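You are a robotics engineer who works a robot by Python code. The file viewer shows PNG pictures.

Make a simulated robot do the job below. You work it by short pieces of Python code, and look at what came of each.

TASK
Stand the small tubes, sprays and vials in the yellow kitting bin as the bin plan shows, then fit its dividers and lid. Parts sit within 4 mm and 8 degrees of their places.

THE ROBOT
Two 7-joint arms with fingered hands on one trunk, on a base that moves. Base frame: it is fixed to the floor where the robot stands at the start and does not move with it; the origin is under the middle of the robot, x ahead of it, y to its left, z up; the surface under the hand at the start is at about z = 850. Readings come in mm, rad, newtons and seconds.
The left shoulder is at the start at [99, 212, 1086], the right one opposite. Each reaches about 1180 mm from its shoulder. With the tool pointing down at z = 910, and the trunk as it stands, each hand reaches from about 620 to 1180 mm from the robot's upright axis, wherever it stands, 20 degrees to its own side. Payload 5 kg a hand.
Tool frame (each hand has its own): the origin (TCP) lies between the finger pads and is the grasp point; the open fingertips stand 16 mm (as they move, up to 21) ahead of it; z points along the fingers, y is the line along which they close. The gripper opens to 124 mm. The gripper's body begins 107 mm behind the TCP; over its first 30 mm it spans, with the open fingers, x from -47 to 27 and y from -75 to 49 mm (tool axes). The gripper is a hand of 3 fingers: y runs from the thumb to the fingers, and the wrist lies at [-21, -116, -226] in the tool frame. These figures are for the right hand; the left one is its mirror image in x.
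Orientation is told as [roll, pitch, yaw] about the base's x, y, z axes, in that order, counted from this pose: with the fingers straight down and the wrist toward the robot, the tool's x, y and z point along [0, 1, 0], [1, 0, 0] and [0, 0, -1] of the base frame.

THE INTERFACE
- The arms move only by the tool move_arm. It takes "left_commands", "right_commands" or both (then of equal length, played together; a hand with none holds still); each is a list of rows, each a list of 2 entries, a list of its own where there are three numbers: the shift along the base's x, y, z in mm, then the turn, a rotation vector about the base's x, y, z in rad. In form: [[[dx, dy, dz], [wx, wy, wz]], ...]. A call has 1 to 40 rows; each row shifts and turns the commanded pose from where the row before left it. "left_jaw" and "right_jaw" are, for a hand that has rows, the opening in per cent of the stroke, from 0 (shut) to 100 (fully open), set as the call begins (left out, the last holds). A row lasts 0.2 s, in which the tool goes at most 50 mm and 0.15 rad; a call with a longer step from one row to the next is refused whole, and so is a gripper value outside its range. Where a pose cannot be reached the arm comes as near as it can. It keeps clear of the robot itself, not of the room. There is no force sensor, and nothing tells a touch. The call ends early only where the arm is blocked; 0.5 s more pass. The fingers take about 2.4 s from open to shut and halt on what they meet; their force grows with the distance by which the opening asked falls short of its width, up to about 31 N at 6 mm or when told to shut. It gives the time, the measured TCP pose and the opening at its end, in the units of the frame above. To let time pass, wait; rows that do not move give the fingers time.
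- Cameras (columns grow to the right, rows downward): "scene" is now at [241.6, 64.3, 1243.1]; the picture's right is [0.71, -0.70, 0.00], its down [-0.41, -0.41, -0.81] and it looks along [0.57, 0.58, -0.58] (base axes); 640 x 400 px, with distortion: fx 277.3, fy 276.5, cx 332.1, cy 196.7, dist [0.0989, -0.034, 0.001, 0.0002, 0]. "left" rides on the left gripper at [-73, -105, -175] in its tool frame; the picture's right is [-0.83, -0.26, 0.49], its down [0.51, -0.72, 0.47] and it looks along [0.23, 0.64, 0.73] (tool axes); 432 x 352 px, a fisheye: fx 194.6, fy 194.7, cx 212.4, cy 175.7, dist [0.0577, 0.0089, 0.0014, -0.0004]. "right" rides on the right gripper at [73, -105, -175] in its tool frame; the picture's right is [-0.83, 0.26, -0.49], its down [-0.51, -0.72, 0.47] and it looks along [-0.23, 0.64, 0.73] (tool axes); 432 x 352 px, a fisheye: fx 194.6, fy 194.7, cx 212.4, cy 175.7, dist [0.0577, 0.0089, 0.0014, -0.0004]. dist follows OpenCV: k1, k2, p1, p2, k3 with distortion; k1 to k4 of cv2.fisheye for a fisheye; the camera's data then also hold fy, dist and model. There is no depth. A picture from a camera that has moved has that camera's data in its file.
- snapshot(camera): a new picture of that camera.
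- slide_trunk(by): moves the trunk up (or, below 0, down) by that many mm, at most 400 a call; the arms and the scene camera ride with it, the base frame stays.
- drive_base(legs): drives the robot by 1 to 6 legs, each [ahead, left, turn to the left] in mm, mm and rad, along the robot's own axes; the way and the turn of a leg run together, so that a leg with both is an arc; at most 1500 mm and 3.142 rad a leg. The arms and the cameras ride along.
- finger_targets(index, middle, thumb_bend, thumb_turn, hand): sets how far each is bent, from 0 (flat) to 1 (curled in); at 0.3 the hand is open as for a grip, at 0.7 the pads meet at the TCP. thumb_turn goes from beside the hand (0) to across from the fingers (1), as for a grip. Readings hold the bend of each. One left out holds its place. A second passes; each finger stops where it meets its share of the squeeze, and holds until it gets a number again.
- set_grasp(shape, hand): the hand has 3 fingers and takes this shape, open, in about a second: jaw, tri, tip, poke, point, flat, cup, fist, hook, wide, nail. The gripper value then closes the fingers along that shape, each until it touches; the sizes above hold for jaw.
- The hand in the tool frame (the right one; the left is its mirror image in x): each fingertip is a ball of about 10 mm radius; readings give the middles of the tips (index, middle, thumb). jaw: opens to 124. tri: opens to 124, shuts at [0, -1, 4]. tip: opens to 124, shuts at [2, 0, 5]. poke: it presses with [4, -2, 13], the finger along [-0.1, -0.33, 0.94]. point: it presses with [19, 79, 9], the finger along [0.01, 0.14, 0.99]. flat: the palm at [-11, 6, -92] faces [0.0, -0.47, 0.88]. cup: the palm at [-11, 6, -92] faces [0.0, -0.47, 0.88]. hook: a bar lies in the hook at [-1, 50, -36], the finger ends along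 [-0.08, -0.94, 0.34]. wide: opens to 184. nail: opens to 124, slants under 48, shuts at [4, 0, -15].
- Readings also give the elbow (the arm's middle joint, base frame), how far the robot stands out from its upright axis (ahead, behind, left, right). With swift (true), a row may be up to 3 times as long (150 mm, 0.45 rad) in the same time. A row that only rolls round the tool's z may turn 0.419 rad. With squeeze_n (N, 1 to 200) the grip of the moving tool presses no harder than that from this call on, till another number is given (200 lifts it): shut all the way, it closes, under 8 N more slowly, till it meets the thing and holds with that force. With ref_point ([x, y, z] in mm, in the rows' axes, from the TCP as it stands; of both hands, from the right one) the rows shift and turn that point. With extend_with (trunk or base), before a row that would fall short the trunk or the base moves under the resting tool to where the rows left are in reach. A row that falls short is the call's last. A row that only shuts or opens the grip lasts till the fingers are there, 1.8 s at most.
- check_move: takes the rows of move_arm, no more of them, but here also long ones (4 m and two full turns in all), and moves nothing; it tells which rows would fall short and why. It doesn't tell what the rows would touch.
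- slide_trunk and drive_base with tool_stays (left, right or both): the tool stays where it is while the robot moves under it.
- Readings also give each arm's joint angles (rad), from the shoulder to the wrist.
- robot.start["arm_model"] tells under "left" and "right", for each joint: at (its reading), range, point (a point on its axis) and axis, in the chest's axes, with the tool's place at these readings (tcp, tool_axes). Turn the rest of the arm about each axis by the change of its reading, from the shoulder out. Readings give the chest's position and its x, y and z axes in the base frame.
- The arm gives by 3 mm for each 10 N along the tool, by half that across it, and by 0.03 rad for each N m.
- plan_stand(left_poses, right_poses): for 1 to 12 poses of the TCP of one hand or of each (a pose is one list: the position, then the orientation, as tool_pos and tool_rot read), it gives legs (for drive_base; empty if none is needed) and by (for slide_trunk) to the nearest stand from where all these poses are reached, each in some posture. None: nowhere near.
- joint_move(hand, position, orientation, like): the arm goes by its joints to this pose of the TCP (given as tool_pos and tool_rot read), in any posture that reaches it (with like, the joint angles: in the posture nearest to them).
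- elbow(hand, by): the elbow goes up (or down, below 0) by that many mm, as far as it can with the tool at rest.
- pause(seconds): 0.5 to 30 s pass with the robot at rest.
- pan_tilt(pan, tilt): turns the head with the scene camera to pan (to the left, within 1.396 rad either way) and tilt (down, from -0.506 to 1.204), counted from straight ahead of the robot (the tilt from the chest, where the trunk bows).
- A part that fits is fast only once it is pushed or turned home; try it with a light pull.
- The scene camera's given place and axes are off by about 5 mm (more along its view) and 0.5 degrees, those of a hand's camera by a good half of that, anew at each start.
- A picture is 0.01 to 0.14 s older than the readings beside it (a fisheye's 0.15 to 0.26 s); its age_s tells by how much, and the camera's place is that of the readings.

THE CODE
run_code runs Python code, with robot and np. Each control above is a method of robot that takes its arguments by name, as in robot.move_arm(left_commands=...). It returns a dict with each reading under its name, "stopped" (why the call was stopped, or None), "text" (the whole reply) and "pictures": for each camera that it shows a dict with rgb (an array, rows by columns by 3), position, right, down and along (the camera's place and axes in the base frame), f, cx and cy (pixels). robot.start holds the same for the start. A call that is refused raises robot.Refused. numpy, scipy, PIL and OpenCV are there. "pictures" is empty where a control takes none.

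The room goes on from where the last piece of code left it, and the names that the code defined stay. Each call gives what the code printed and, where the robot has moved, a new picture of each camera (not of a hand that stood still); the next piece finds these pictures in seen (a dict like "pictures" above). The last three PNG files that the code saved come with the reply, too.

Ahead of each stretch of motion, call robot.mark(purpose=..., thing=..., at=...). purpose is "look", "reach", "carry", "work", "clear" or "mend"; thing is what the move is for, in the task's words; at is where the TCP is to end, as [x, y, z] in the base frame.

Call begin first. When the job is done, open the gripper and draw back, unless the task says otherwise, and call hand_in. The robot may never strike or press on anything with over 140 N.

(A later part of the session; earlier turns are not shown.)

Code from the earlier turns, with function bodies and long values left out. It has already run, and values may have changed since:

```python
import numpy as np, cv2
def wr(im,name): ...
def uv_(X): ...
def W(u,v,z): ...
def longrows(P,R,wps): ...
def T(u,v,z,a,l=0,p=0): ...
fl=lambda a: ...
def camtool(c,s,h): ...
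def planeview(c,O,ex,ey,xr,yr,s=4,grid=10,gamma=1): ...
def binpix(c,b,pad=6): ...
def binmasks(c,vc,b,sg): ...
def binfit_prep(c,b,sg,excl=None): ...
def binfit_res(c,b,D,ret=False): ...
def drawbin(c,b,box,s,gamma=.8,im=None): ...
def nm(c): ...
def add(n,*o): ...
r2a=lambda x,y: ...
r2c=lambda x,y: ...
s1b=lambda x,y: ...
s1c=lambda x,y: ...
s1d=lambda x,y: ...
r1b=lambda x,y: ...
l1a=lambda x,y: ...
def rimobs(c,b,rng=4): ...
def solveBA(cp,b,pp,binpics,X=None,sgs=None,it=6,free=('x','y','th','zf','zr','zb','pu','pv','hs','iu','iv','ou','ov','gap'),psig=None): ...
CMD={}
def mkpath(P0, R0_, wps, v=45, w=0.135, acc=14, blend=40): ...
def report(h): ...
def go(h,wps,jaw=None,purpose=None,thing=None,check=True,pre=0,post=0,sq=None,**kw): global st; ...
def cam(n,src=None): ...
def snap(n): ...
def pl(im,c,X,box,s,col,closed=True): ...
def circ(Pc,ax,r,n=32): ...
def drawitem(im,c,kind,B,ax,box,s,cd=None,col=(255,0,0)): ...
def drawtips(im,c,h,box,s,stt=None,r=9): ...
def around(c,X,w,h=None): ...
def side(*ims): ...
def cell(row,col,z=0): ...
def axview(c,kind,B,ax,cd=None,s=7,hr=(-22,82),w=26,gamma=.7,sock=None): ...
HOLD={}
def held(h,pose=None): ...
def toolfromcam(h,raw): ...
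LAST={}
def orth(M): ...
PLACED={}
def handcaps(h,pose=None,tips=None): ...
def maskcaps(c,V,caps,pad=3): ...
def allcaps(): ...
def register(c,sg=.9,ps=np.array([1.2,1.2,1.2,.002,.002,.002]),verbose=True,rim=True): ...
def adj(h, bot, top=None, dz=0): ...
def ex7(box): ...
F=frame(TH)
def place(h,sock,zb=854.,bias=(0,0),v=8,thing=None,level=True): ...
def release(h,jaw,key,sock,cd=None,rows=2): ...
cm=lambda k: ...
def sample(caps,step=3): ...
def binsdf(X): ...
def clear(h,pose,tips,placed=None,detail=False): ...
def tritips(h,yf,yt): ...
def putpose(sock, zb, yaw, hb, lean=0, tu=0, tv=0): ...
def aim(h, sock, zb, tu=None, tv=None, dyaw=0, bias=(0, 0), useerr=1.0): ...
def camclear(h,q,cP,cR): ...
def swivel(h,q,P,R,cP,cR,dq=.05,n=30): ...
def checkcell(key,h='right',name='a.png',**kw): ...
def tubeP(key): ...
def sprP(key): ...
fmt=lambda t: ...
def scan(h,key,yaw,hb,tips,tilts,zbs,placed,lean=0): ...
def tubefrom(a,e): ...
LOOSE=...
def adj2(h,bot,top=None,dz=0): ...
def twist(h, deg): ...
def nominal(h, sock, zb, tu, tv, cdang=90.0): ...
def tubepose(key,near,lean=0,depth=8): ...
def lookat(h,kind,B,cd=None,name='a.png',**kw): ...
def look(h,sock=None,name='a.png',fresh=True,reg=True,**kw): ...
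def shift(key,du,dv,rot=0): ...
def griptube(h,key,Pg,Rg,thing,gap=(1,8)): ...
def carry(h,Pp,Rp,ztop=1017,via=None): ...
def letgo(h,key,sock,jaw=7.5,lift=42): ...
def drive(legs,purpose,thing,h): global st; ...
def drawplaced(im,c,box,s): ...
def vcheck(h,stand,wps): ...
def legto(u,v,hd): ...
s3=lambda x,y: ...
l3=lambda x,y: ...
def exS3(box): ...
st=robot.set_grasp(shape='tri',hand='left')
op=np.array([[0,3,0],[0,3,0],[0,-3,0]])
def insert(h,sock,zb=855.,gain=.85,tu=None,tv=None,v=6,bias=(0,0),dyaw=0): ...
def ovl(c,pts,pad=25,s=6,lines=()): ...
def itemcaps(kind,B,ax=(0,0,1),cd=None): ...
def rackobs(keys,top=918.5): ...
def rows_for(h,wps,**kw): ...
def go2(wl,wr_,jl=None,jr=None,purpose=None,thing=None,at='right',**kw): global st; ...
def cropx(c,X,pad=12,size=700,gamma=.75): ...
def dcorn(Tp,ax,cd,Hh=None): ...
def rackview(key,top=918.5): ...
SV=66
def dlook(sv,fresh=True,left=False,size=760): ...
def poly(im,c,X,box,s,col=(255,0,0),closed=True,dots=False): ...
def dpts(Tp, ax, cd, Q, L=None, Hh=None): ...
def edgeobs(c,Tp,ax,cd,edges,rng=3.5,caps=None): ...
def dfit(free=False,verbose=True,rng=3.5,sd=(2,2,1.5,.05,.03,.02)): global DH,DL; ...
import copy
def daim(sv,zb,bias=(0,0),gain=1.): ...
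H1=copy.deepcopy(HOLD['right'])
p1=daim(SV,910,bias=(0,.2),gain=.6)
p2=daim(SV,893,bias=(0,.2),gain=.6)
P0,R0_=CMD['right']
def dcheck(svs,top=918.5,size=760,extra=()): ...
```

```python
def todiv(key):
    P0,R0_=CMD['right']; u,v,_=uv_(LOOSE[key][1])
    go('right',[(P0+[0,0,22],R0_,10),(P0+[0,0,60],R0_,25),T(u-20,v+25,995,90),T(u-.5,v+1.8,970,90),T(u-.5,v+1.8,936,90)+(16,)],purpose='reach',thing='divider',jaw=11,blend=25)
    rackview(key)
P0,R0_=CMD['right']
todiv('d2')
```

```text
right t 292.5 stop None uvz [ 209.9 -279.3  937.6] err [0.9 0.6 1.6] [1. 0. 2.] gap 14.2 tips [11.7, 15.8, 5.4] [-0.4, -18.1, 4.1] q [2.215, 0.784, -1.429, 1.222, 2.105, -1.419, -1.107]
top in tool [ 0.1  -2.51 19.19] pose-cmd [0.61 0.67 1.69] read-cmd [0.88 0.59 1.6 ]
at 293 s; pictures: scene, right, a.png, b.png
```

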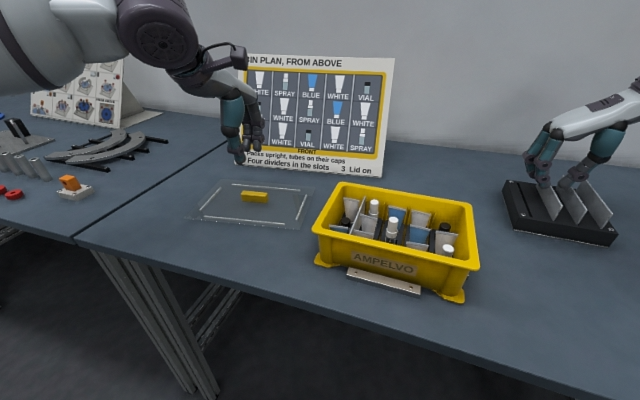

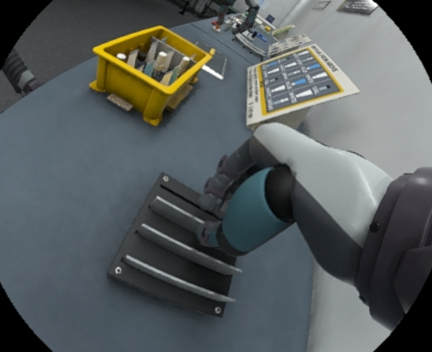

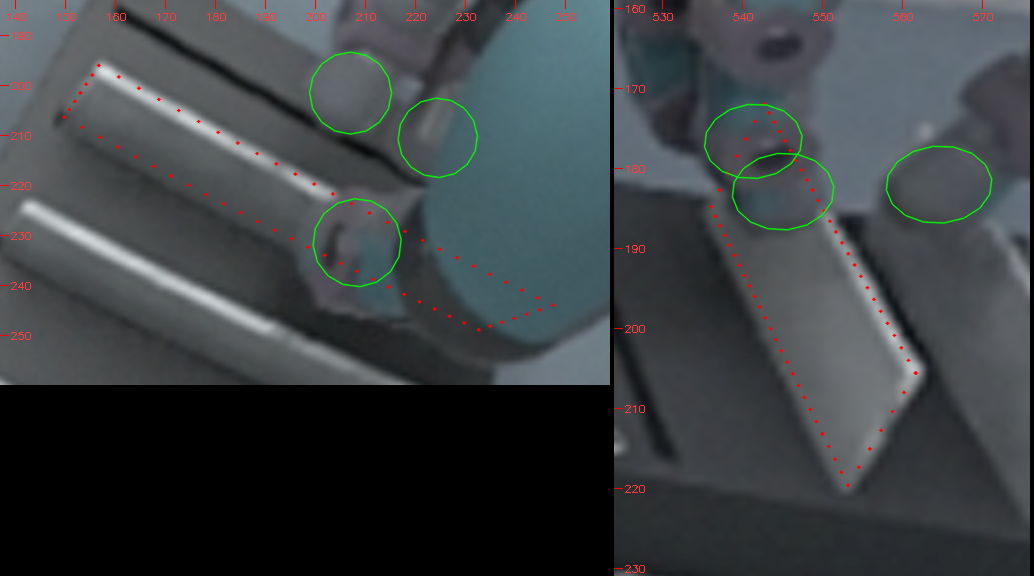

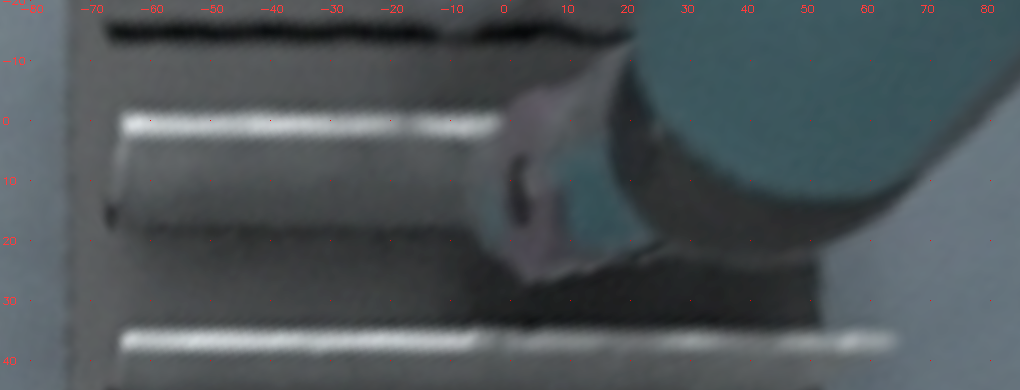

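```python
def gripdiv(du,dv,z=916.5):
    u,v,_=uv_(CMD['right'][0])
    go('right',[T(u+du,v+dv,929,90),T(u+du,v+dv,z,90)],purpose='reach',thing='divider',v=10)
    go('right',[],jaw=0,sq=10,post=1)
    HOLD['right']=copy.deepcopy(H1)
def dnom(sv,zb):
    H=HOLD['right']; ax=H['ax']; cd=H['cd']-ax*(ax@H['cd']); cd/=np.linalg.norm(cd)
    R=np.c_[F[0],F[1],[0,0,1.]]@np.c_[cd,np.cross(ax,cd),ax].T
    return W(0,sv,zb)-R@H['B'],R
def carrydiv(sv,zb=934):
    P0,R0_=CMD['right']; Pn,Rn=dnom(sv,zb); Pn=Pn-F[1]*.8-[0,0,.5]
    go('right',[(np.r_[P0[:2],962],R0_,12),(np.r_[P0[:2],1025],R0_,25),(np.r_[Pn[:2],1028],Rn),(Pn,Rn,14)],purpose='carry',thing='divider',blend=30)
gripdiv(-.4,-1.3)
tp=np.array(st['right_fingertips']); print(tp)
SV=22
if tp[:2,1].mean()-tp[2,1]>17.5:
    carrydiv(SV); dlook(SV)
```

```text
right t 293.6 stop None uvz [ 209.5 -279.8  917.9] err [0.9 1.5 1.4] [1. 0. 2.] gap 14.2 tips [11.7, 15.8, 5.4] [-0.4, -18.1, 4.1] q [2.185, 0.789, -1.424, 1.23, 2.094, -1.401, -1.117]
right t 294.8 stop None uvz [ 209.6 -280.   917.7] err [1.1 1.2 1.2] [ 3. -2.  4.] gap 0.4 tips [12.4, 9.0, 3.5] [-0.6, -11.5, 2.9] q [2.185, 0.789, -1.424, 1.23, 2.094, -1.401, -1.119]
[[ 12.4   9.    3.5]
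 [-12.3   8.2   5. ]
 [ -0.6 -11.5   2.9]]
right t 299.1 stop None uvz [ -0.2  24.2 998.2] err [0.4 1.1 0.9] [-2.  3. -1.] gap 0.5 tips [11.6, 8.9, 5.1] [0.3, -9.9, 2.9] q [2.328, 0.654, -1.473, 1.861, 1.986, -1.045, -0.375]
  reg [ 1.8  -0.01 -0.67] [ 0.   1.2 -0.3] [(5358, 0.16), (21, 1.61)]
  reg [-0.3   0.39 -0.71] [-0.7 -0.3  0.3] [(588, 0.13), (23, 0.23)]
corners (front top, back top, back bottom, front bottom)
[[ -64.5   22.5 1000.4]
 [  64.5   22.5 1000.1]
 [  64.3   22.6  935.1]
 [ -64.7   22.5  935.4]]
pose-cmd [-0.    1.31  1.76] [1. 3. 1.] read-cmd [0.4  1.1  0.89] cams [ -69.5   -92.76 1168.84] [-392.63  -15.07 1241.99]
at 299 s; pictures: scene, right, a.png, b.png
```

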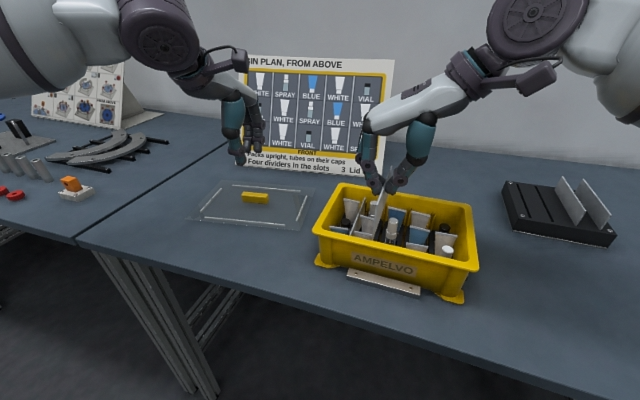

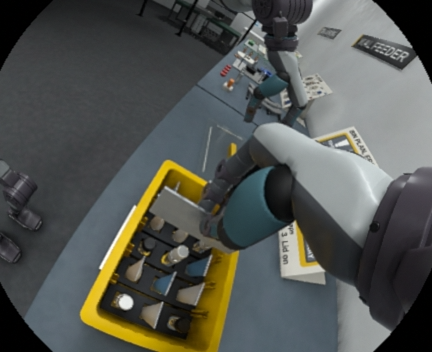

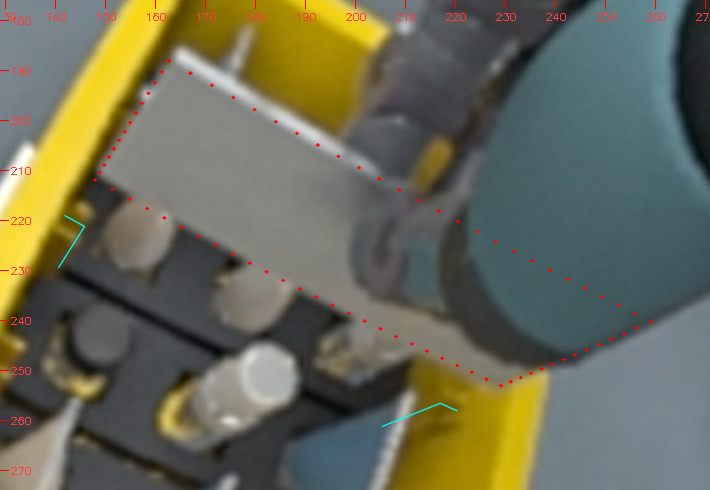

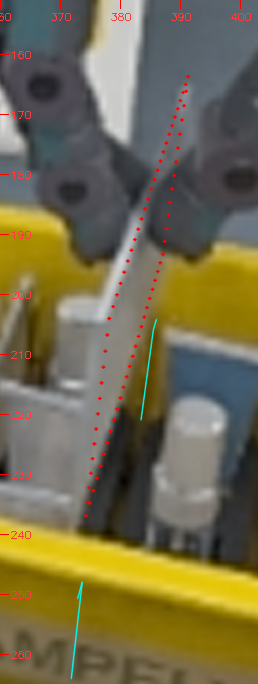

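```python
SKIP=set(); dfit(rng=2.5,sd=(1.5,2,1.5,.03,.02,.02)); dlook(SV,fresh=False)
```

```text
d [-0.11  0.42  0.39] [ 0.52  0.49 -1.45] [ 0. -0.] top in tool [-0.47 -1.34 -1.69]
  h top [ 0.1  0.1  0.   0.  -0.   0.   0.1 -0.1  0.1 -0.5]
  s top [-0.1 -0.1 -0.   0.  -0.  -0.1 -0.1 -0.1 -0.  -0.  -0.  -0.3 -0.   0.1  0.1]
  h bot [ 0.   0.1  0.4  0.  -0.   0.1 -0.1  0.4 -0.2 -0.1 -0.   0.1]
  s bot [ 0.1  0.1 -0.  -0.  -0.  -0.  -0.  -0.1 -0.2 -0.1 -0.2 -0.1  0.1  0.2 -0.  -0.3 -0.2 -0.  -0.1 -0.2  0.1  0.1  0.1  0.2]
  h back []
  s back [-0.7  1.4  1.1]
  h front [ 0.4 -0.  -0.6 -0.8  0.1  0.1  0.   0. ]
  s front [-0.4 -0.4 -0.3]
corners (front top, back top, back bottom, front bottom)
[[ -64.6   24.5 1001.4]
 [  64.4   21.3  999.9]
 [  63.6   22.   934.9]
 [ -65.3   25.2  936.4]]
pose-cmd [-0.    1.31  1.76] [1. 3. 1.] read-cmd [0.4  1.1  0.89] cams [ -69.5   -92.76 1168.84] [-392.63  -15.07 1241.99]
at 299 s; pictures: a.png, b.png
```

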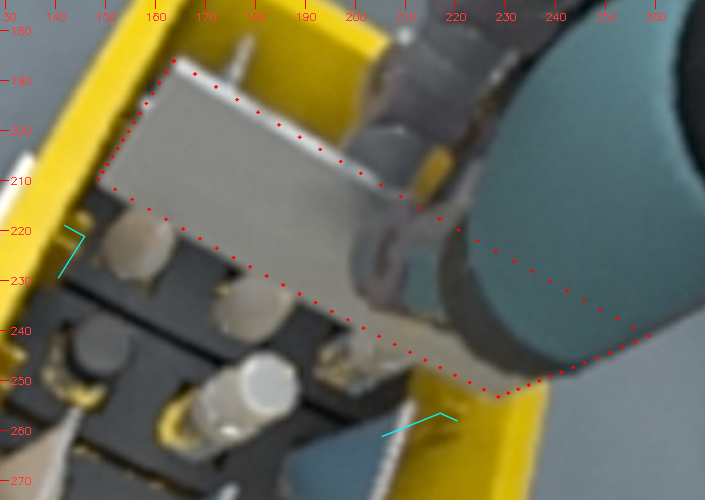

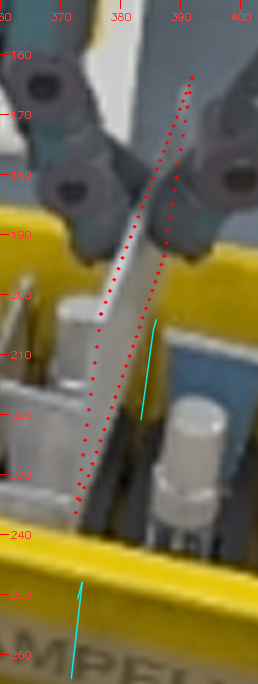

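```python
p1=daim(SV,927); p2=daim(SV,911)
go('right',[p1,p2+(7,)],purpose='carry',thing='divider',v=8,blend=3)
dlook(SV); SKIP={'hfront','sfront'}; H2=copy.deepcopy(HOLD['right']); dfit(rng=2,sd=(.3,1,.5,.02,.01,.01)); dlook(SV,fresh=False)
tips=np.array(st['right_fingertips'])
for zb in (872,874,876):
    p=daim(SV,zb); pa=(p[0]-(CMD['right'][0]-LAST['pose'][0]),p[1]); print(zb,uv_(pa[0]),clear('right',pa,tips,detail=True),clear('right',pa,tips+op,detail=True))
```

```text
right t 300.3 stop None uvz [  0.   21.7 974.1] err [ 0.5 -0.4  1.5] [-1.  0. -3.] gap 0.5 tips [11.6, 8.9, 5.1] [0.3, -9.9, 2.9] q [2.297, 0.656, -1.48, 1.871, 1.955, -1.037, -0.401]
  reg [-0.57 -0.01 -1.31] [-0.2 -0.6  0.2] [(5534, 0.16), (21, 1.57)]
  reg [-0.28  0.34 -0.69] [-0.6 -0.3  0.3] [(488, 0.11), (21, 0.27)]
corners (front top, back top, back bottom, front bottom)
[[-66.   21.7 975.6]
 [ 63.   21.3 975.5]
 [ 63.   21.3 910.5]
 [-66.   21.6 910.6]]
pose-cmd [-1.46  0.79  1.34] [ 0.  4. -2.] read-cmd [ 0.54 -0.44  1.46] cams [ -70.07  -93.87 1144.31] [-392.07  -15.14 1241.82]
d [ 0.    0.39 -0.4 ] [ 0.05 -0.28 -0.06] [0. 0.] top in tool [-0.49 -0.97 -1.26]
  h top [-0.2 -0.2 -0.2 -0.2 -0.2 -0.2 -0.2 -0. ]
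  s top [ 0.3  0.3  0.1  0.2  0.2  0.3  0.3  0.2  0.3  0.1  0.8  1.4 -1.7 -1.5 -1.3  0.1  0.1]
  h bot [ 0.  -0.4  0.1 -0.1  0.  -0.1 -0.3 -0.3 -0.1 -0.3 -0.4]
  s bot [-1.5 -0.   0.1  0.1  0.2  0.2  0.2  0.1  0.1  0.1  0.2  0.  -0.1 -0.3 -0.1  0.1  0.2  0.2  0.3  0.4 -1.7 -1.7]
  h back []
  s back [1.8 1.5 0. ]
  h front []
  s front []
corners (front top, back top, back bottom, front bottom)
[[-66.   22.1 974.9]
 [ 63.   21.6 975.4]
 [ 63.3  21.6 910.4]
 [-65.7  22.1 909.9]]
pose-cmd [-1.46  0.79  1.34] [ 0.  4. -2.] read-cmd [ 0.54 -0.44  1.46] cams [ -70.07  -93.87 1144.31] [-392.07  -15.14 1241.82]
872 [ -0.54  23.02 935.8 ] (np.float64(44.1), np.float64(2.3)) (np.float64(44.4), np.float64(0.4))
874 [ -0.54  23.02 937.8 ] (np.float64(45.0), np.float64(3.9)) (np.float64(45.3), np.float64(2.1))
876 [ -0.54  23.02 939.8 ] (np.float64(46.0), np.float64(5.5)) (np.float64(46.3), np.float64(3.8))
at 300 s; pictures: scene, right, a.png, b.png
```

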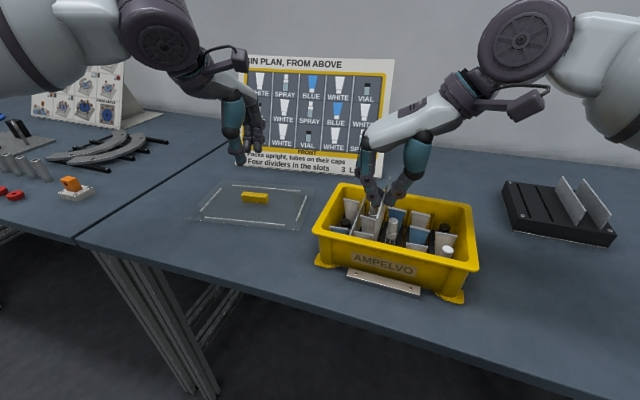

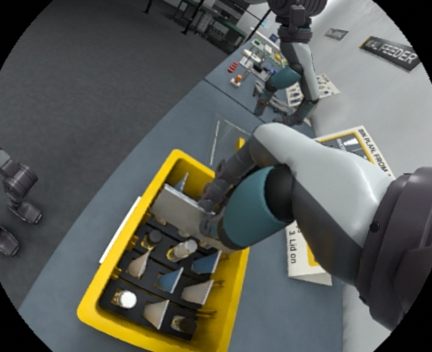

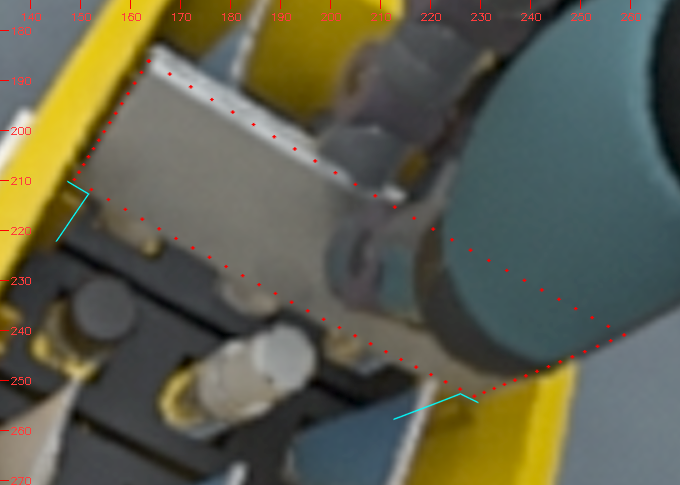

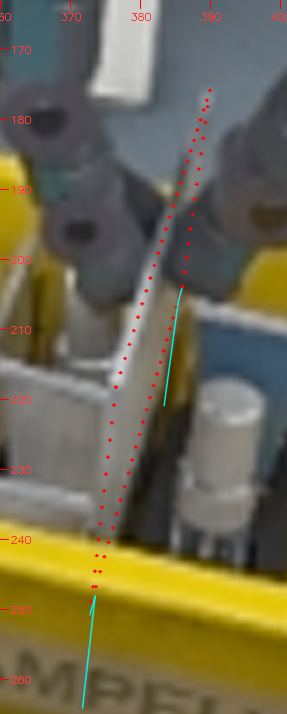

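```python
p1=daim(SV,909,bias=(-.2,0),gain=.5); p2=daim(SV,874,bias=(-.2,0),gain=.5)
go('right',[p1,(p1[0]-[0,0,10],p1[1],5),p2+(8,)],purpose='carry',thing='divider',v=6,blend=2)
dlook(SV)
```

```text
right t 302.3 stop None uvz [  0.7  21.  936.3] err [ 0.2 -1.2 -0.2] [1. 0. 4.] gap 0.2 tips [13.1, 8.8, 4.9] [0.3, -9.9, 2.9] q [2.251, 0.66, -1.504, 1.878, 1.922, -1.004, -0.426]
  reg [-0.32 -1.18  1.37] [ 2.1 -0.3  1.6] [(5750, 0.3), (20, 1.05)]
  reg [-0.29  0.38 -0.71] [-0.6 -0.3  0.4] [(416, 0.11), (20, 0.27)]
corners (front top, back top, back bottom, front bottom)
[[-63.6  21.6 937.9]
 [ 65.4  21.8 938.4]
 [ 65.6  21.9 873.4]
 [-63.4  21.7 872.9]]
pose-cmd [-0.27  0.47  0.48] [2. 2. 1.] read-cmd [ 0.15 -1.22 -0.16] cams [ -67.09  -94.64 1107.16] [-392.21  -15.11 1242.4 ]
at 302 s; pictures: scene, right, a.png, b.png
```

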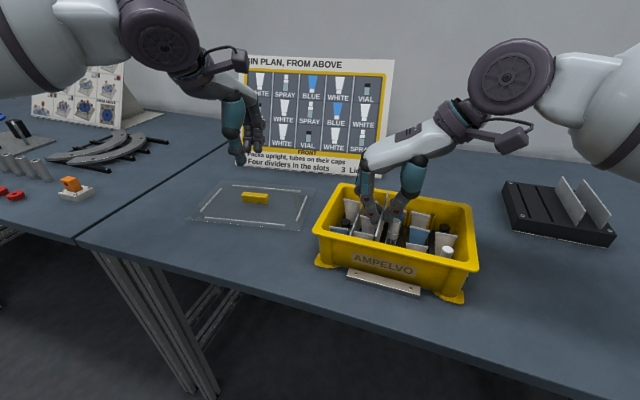

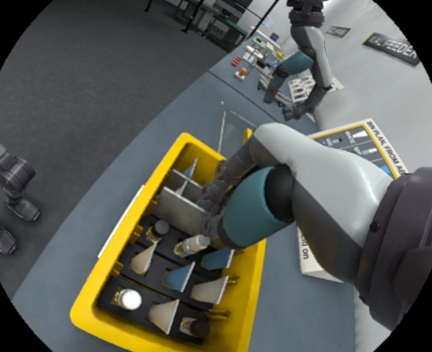

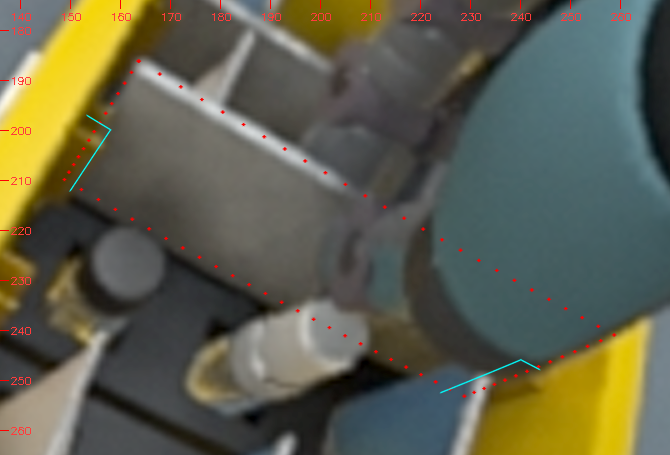

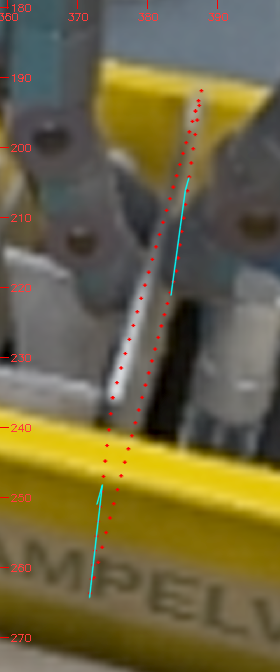

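```python
go('right',[],jaw=5.5,purpose='clear',thing='divider',post=2)
HOLD['right']=None; PLACED['d2']=('div',W(0,SV,853.5),(0,0,1),F[0])
dcheck([66,22])
```

```text
right t 303.6 stop None uvz [  0.8  21.  936.6] err [ 0.2 -1.3  0.1] [1. 0. 4.] gap 6.6 tips [12.4, 12.7, 4.7] [-0.5, -13.6, 2.8] q [2.253, 0.66, -1.504, 1.878, 1.922, -1.004, -0.426]
at 304 s; pictures: scene, right, a.png, b.png
```

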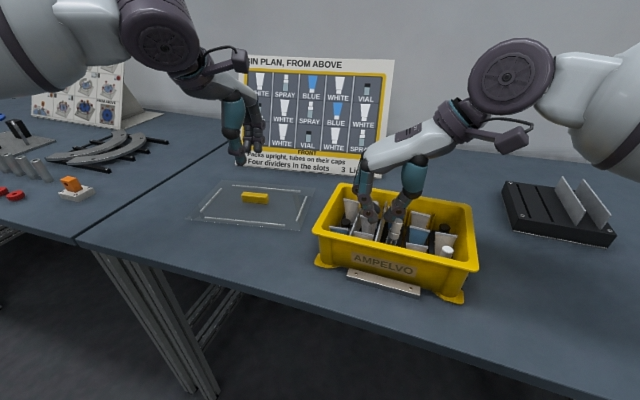

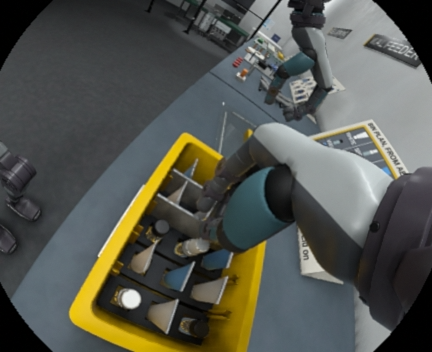

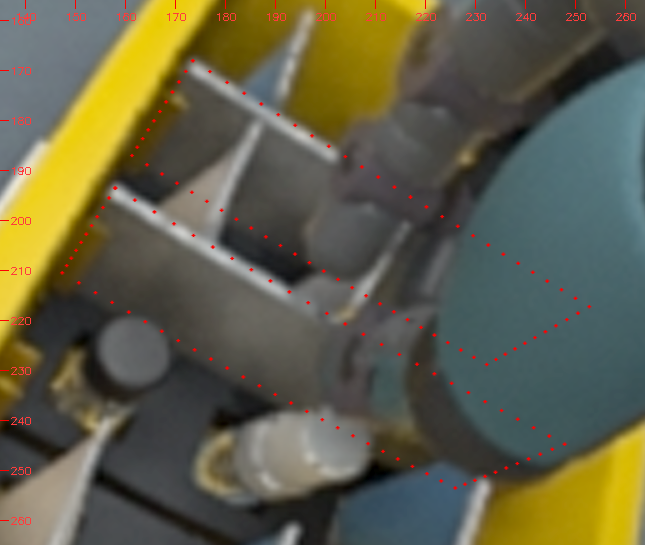

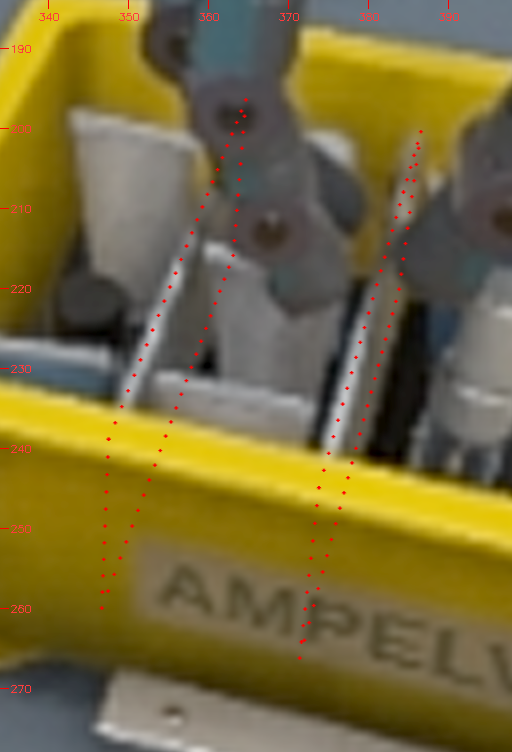

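```python
def todiv(key,dv=1.0):
    P0,R0_=CMD['right']; u,v,_=uv_(LOOSE[key][1])
    go('right',[(P0+[0,0,25],R0_,10),(P0+[0,0,55],R0_,25)],purpose='clear',thing='divider',blend=25) if False else None
    ps=[(P0+[0,0,22],R0_,12),(P0+[0,0,60],R0_,25),T(u-20,v+25,995,90),T(u-.8,v+dv,970,90),T(u-.8,v+dv,936,90)+(16,)]
    global st
    rows=longrows(*CMD['right'],mkpath(*CMD['right'],ps,blend=25))
    robot.mark(purpose='reach',thing='divider',at=fl(ps[-1][0]))
    st=robot.move_arm(right_commands=rows[:4])
    if st['stopped']: raise RuntimeError(st['text'])
    st=robot.move_arm(right_commands=rows[4:],right_jaw=11.)
    CMD['right']=ps[-1][:2]; report('right'); rackview(key)
# keep the small opening while rising, open on the way
P0,R0_=CMD['right']
go('right',[(P0+[0,0,20],R0_,10),(P0+[0,0,45],R0_,20)],purpose='clear',thing='divider',blend=5)
checkcell('m3','right')
```

```text
right t 305.0 stop None uvz [  1.9  23.6 984.7] err [1.3 1.3 3.2] [1. 0. 4.] gap 7.0 tips [12.4, 12.7, 4.7] [-0.5, -13.6, 2.8] q [2.316, 0.648, -1.461, 1.855, 1.976, -1.063, -0.407]
at 305 s; pictures: scene, right, a.png
```

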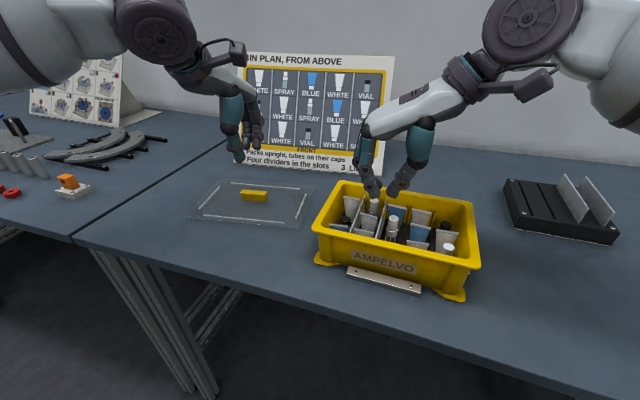

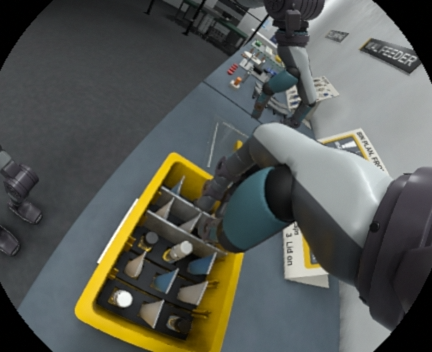

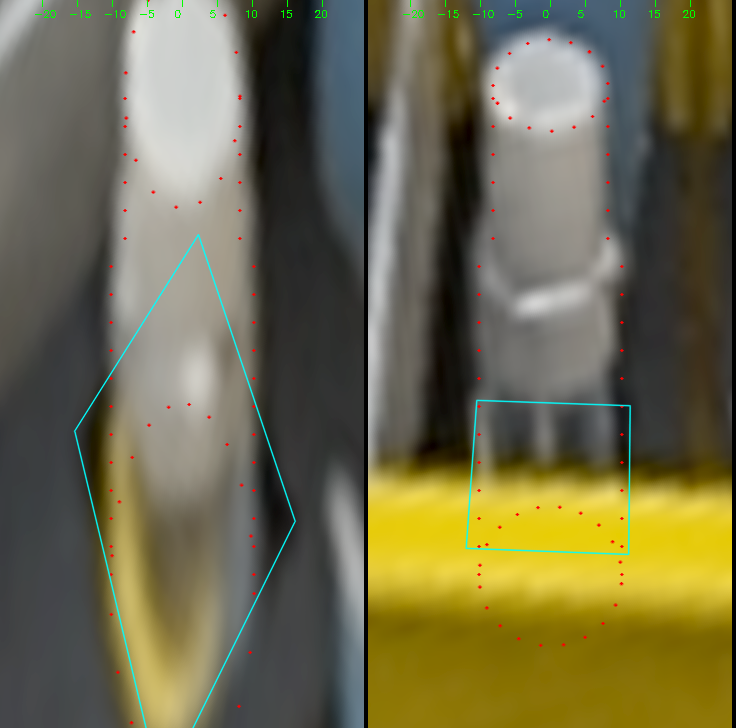

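```python
u,v,_=uv_(LOOSE['d3'][1])
go('right',[T(25,-15,1003,90),T(u-20,v+25,995,90),T(u-.8,v+.8,970,90),T(u-.8,v+.8,936,90)+(16,)],purpose='reach',thing='divider',jaw=11,blend=25)
rackview('d3')
```

```text
right t 308.5 stop None uvz [ 209.7 -316.1  937.7] err [0.9 1.2 1.7] [-0.  2.  1.] gap 14.1 tips [13.1, 16.3, 5.6] [0.3, -18.5, 2.7] q [2.224, 0.815, -1.424, 1.194, 2.115, -1.459, -1.148]
top in tool [ 0.85 -2.37 18.93] pose-cmd [1.67 1.54 1.43] read-cmd [0.89 1.17 1.7 ]
at 309 s; pictures: scene, right, a.png, b.png
```

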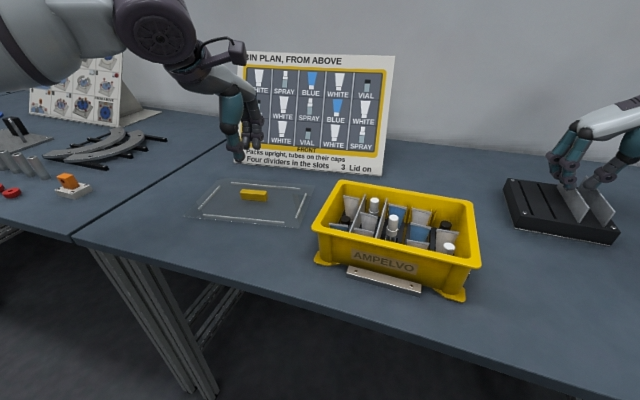

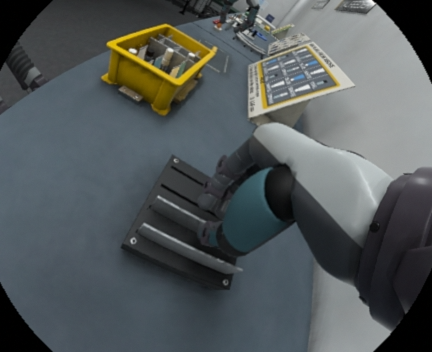

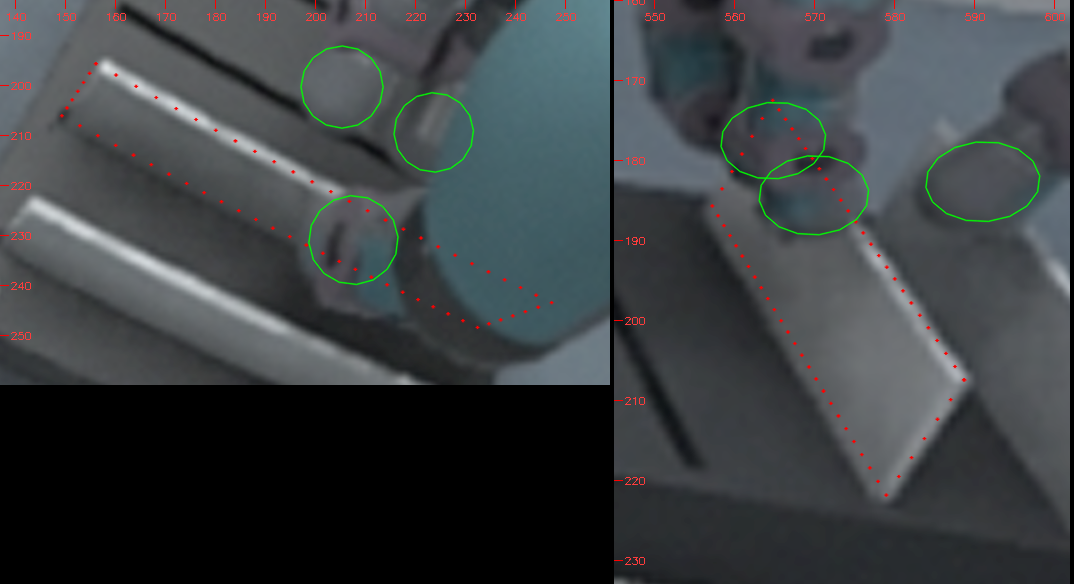

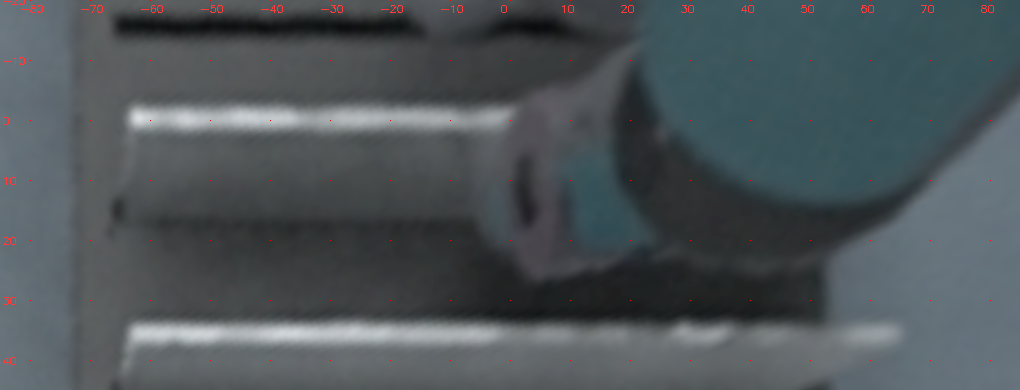

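```python
Ha=copy.deepcopy(H1)
for k in('B','ax','cd'): H1[k]=(Ha[k]+H2[k])/2
for k in('ax','cd'): H1[k]/=np.linalg.norm(H1[k])
gripdiv(0,-.3)
tp=np.array(st['right_fingertips']); print(tp)
SV=-22
if tp[:2,1].mean()-tp[2,1]>17.5:
    carrydiv(SV); dlook(SV); SKIP=set(); dfit(rng=2.5,sd=(1.5,2,1.5,.03,.02,.02)); dlook(SV,fresh=False)
```

```text
right t 309.6 stop None uvz [ 210.2 -317.1  916.9] err [1.4 0.5 0.4] [-0.  2.  1.] gap 14.1 tips [13.1, 16.3, 5.6] [0.3, -18.5, 2.7] q [2.196, 0.82, -1.419, 1.203, 2.105, -1.442, -1.161]
right t 310.8 stop None uvz [ 210.1 -317.1  916.5] err [1.3 0.5 0. ] [-0.  2.  1.] gap 0.5 tips [12.3, 8.7, 4.9] [-0.1, -11.7, 2.7] q [2.196, 0.822, -1.419, 1.203, 2.105, -1.442, -1.159]
[[ 12.3   8.7   4.9]
 [-11.8   8.3   3.9]
 [ -0.1 -11.7   2.7]]
right t 315.3 stop None uvz [  0.4 -19.2 998.2] err [1.  2.  1.1] [0. 1. 1.] gap 0.0 tips [11.7, 6.8, 5.1] [-0.1, -11.7, 2.7] q [2.325, 0.733, -1.45, 1.885, 2.021, -1.087, -0.442]
  reg [ 0.11 -0.15  0.44] [ 0.6 -0.1 -0.2] [(3172, 0.12), (17, 1.61)]
  reg [-0.42  0.52 -0.82] [-0.9 -0.4  0.4] [(228, 0.31), (23, 0.28)]
corners (front top, back top, back bottom, front bottom)
[[ -63.6  -20.5 1000.9]
 [  65.4  -20.6 1000.7]
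 [  65.3  -20.3  935.7]
 [ -63.7  -20.3  935.9]]
pose-cmd [0.91 2.24 2.3 ] [ 4.  1. -0.] read-cmd [0.96 1.97 1.1 ] cams [ -68.14 -136.53 1169.01] [-391.4   -15.16 1237.35]
d [ 0.2  -0.21 -0.61] [0.35 0.45 4.32] [0. 0.] top in tool [-0.72 -1.82 -0.91]
  h top [ 0.  -0.2  0.1 -0.   0.1  0.1 -0.1 -0.  -0.  -0.1  0.2]
  s top [-0.1 -0.1 -0.   0.   0.1  0.1  0.1  0.1  0.1  0.3  0.4]
  h bot [ 0.2  0.  -0.4 -0.1  0.  -0.  -0.   0.1  0.2 -1.  -0.3 -0.2  0.   0.1]
  s bot [-0.  -0.1 -0.2 -0.2 -0.1 -0.2 -0.2 -0.2 -0.1  0.1  0.1  0.1  0.4  0.4  0.5  0.3  0.3  0.2  0.2  0.1  0. ]
  h back []
  s back []
  h front [ 0.7 -0.2  0.6  0.2  0.  -0.  -0.1 -0.2 -0.1]
  s front [ 0.4  0.2  0.2  0.2  0.2 -2.5]
corners (front top, back top, back bottom, front bottom)
[[ -63.2  -25.6 1000.8]
 [  65.4  -15.9  999.6]
 [  64.8  -15.3  934.6]
 [ -63.8  -25.   935.8]]
pose-cmd [0.91 2.24 2.3 ] [ 4.  1. -0.] read-cmd [0.96 1.97 1.1 ] cams [ -68.14 -136.53 1169.01] [-391.4   -15.16 1237.35]
at 315 s; pictures: scene, right, a.png, b.png
```

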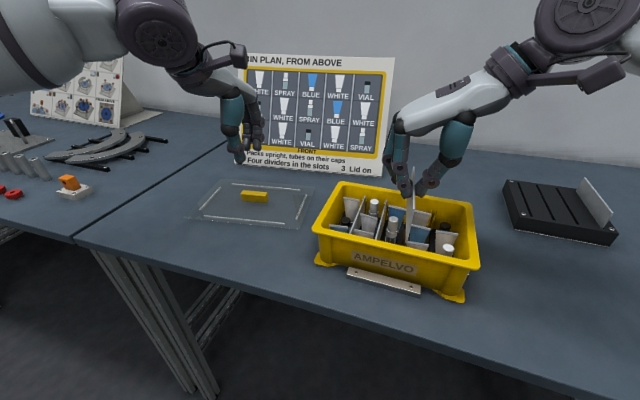

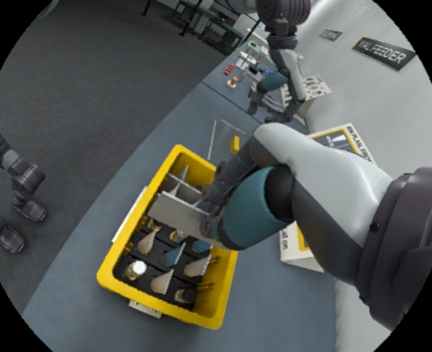

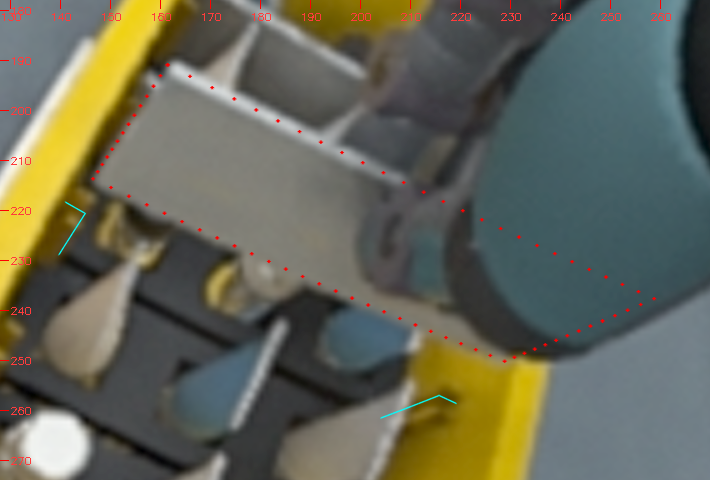

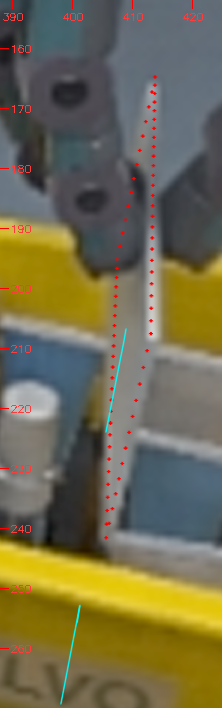

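```python
p1=daim(SV,930); p2=daim(SV,911)
go('right',[p1+(4,),p2+(7,)],purpose='carry',thing='divider',v=8,blend=2)
dlook(SV); SKIP={'hfront','sfront'}; H2=copy.deepcopy(HOLD['right']); dfit(rng=2,sd=(.3,1,.5,.02,.01,.02)); dlook(SV,fresh=False)
tips=np.array(st['right_fingertips'])
for zb in (872,874,876):
    p=daim(SV,zb); pa=(p[0]-(CMD['right'][0]-LAST['pose'][0]),p[1]); print(zb,uv_(pa[0]),clear('right',pa,tips,detail=True),clear('right',pa,tips+op,detail=True))
```

```text
right t 317.5 stop None uvz [ -1.1 -20.4 974.5] err [0.5 1.9 1.6] [3. 3. 0.] gap 0.0 tips [11.7, 6.8, 5.1] [-0.1, -11.7, 2.7] q [2.313, 0.752, -1.478, 1.932, 1.93, -1.035, -0.342]
  reg [ 1.47 -1.49 -1.44] [ 1.3  1.  -0.2] [(2858, 0.14), (8, 0.45)]
  reg [-0.35  0.35 -0.58] [-0.8 -0.5  0.2] [(246, 0.1), (19, 0.28)]
corners (front top, back top, back bottom, front bottom)
[[-65.9 -22.7 978.2]
 [ 63.1 -22.6 978.4]
 [ 63.2 -22.7 913.4]
 [-65.8 -22.7 913.2]]
pose-cmd [-0.45  1.57  4.59] [ 3. -0.  0.] read-cmd [0.47 1.95 1.61] cams [ -80.74 -131.18 1147.48] [-390.82  -15.23 1237.25]
d [ 0.    0.33 -0.28] [-0.02 -0.21  0.12] [ 0. -0.] top in tool [-0.71 -1.5  -0.61]
  h top [-0.  -0.2 -0.  -0.2 -0.1 -0.2 -0.2 -0.  -0.1 -0.2]
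  s top [-0.   0.   0.1  0.2  0.3  0.1  0.1 -0.1 -0.1  0.1 -1.8  1.2  0.5  0.5  0.5]
  h bot [ 0.3 -0.6  0.3  0.  -0.  -0.   0.1  0.   0.1 -0.  -0.3  0.2  0.1 -0.2]
  s bot [ 0.1  0.2  0.1  0.2  0.4  0.5  0.1  0.1 -0.  -0.1 -0.5 -0.6 -0.6 -0.5 -0.6 -0.8 -0.8 -0.7]
  h back []
  s back [-0.2 -0.1 -0.4]
  h front []
  s front []
corners (front top, back top, back bottom, front bottom)
[[-65.9 -22.5 977.7]
 [ 63.1 -22.2 978.3]
 [ 63.5 -22.2 913.3]
 [-65.5 -22.6 912.7]]
pose-cmd [-0.45  1.57  4.59] [ 3. -0.  0.] read-cmd [0.47 1.95 1.61] cams [ -80.74 -131.18 1147.48] [-390.82  -15.23 1237.25]
872 [ -0.63 -20.43 936.48] (np.float64(44.9), np.float64(3.0)) (np.float64(45.3), np.float64(3.3))
874 [ -0.63 -20.43 938.48] (np.float64(45.8), np.float64(5.0)) (np.float64(46.2), np.float64(5.2))
876 [ -0.63 -20.43 940.48] (np.float64(46.7), np.float64(7.0)) (np.float64(47.2), np.float64(6.9))
at 318 s; pictures: scene, right, a.png, b.png
```

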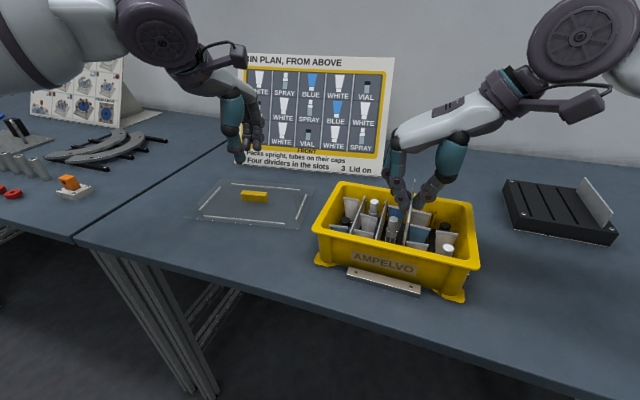

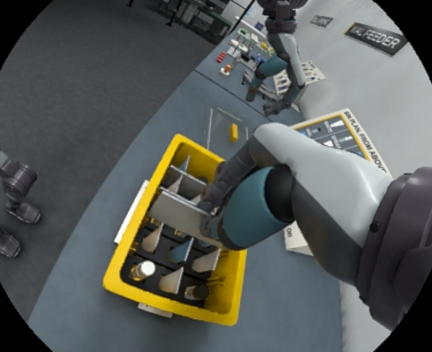

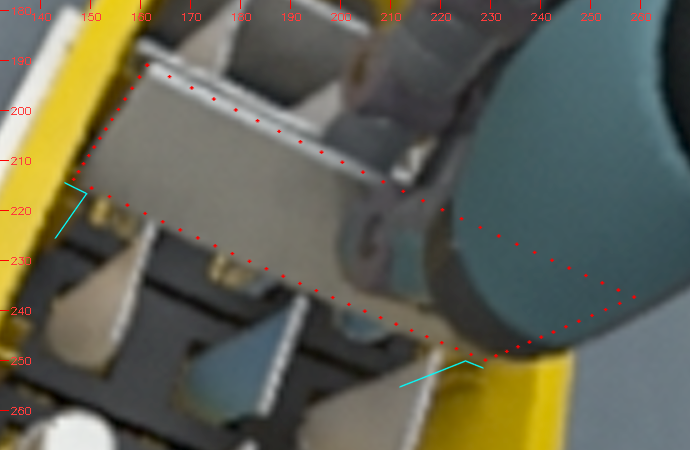

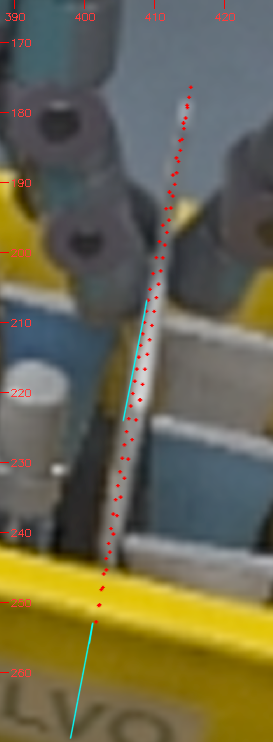

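```python
def slidein(sv,zc=936.8,bias=(-.2,0)):
    p=daim(sv,900,bias=bias,gain=.5); z0=CMD['right'][0][2]; at=lambda z:np.r_[p[0][:2],z]
    go('right',[(at(z0-1.5),p[1]),(at(z0-13),p[1],5),(at(zc),p[1],8)],purpose='carry',thing='divider',v=6,blend=2)
    dlook(sv)
slidein(SV)
```

```text
right t 319.3 stop None uvz [  1.4 -21.7 939.1] err [2.  0.2 2.3] [3. 0. 2.] gap 0.0 tips [11.7, 6.8, 5.1] [1.4, -11.5, 3.6] q [2.285, 0.759, -1.511, 1.944, 1.899, -0.993, -0.356]
  reg [ 0.15 -2.51 -0.73] [2.3 0.2 0.4] [(2556, 0.28), (9, 0.48)]
  reg [-0.26  0.22 -0.35] [-0.5 -0.4 -0. ] [(246, 0.09), (18, 0.21)]
corners (front top, back top, back bottom, front bottom)
[[-64.1 -21.9 941.5]
 [ 64.9 -21.7 941.8]
 [ 65.  -21.8 876.8]
 [-64.  -21.9 876.5]]
pose-cmd [0.26 1.74 4.36] [ 2.  0. -0.] read-cmd [1.97 0.23 2.3 ] cams [ -78.82 -130.36 1111.43] [-389.43  -15.07 1233.62]
at 319 s; pictures: scene, right, a.png, b.png
```

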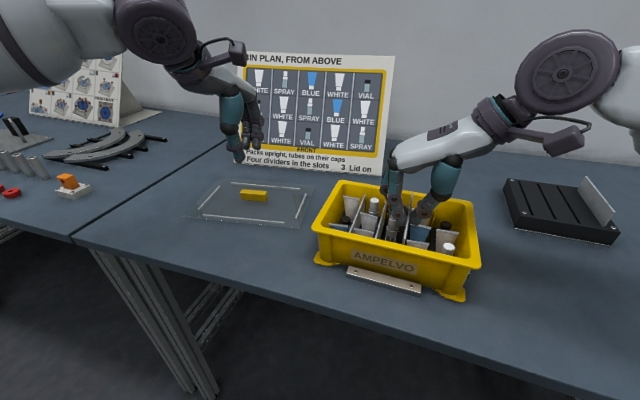

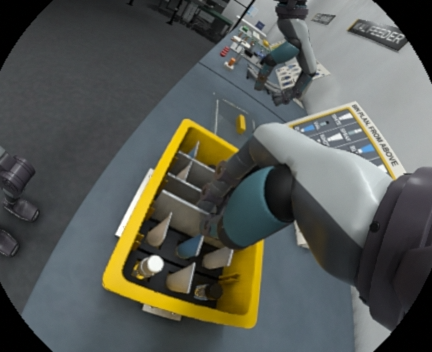

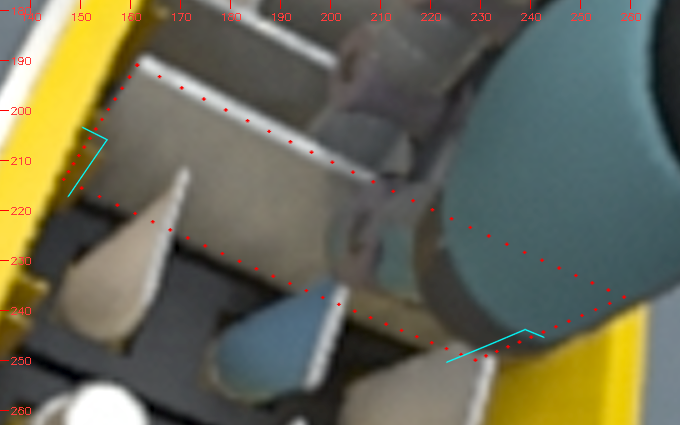

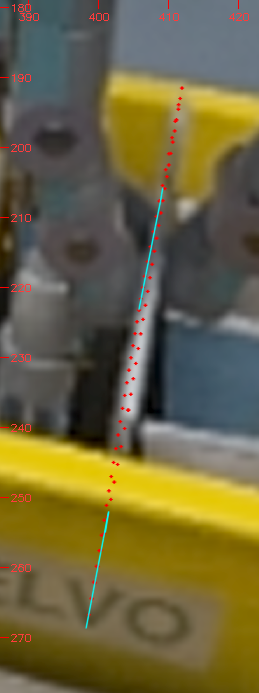

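```python
go('right',[],jaw=5.5,purpose='clear',thing='divider',post=2)
HOLD['right']=None; PLACED['d3']=('div',W(0,SV,853.5),(0,0,1),F[0])
dcheck([22,-22])
```

```text
right t 320.6 stop None uvz [  1.4 -21.7 939.3] err [2.  0.2 2.5] [ 3. -2.  2.] gap 6.6 tips [13.8, 11.9, 5.4] [0.0, -15.4, 4.9] q [2.285, 0.759, -1.511, 1.944, 1.899, -0.993, -0.356]
at 321 s; pictures: scene, right, a.png, b.png
```

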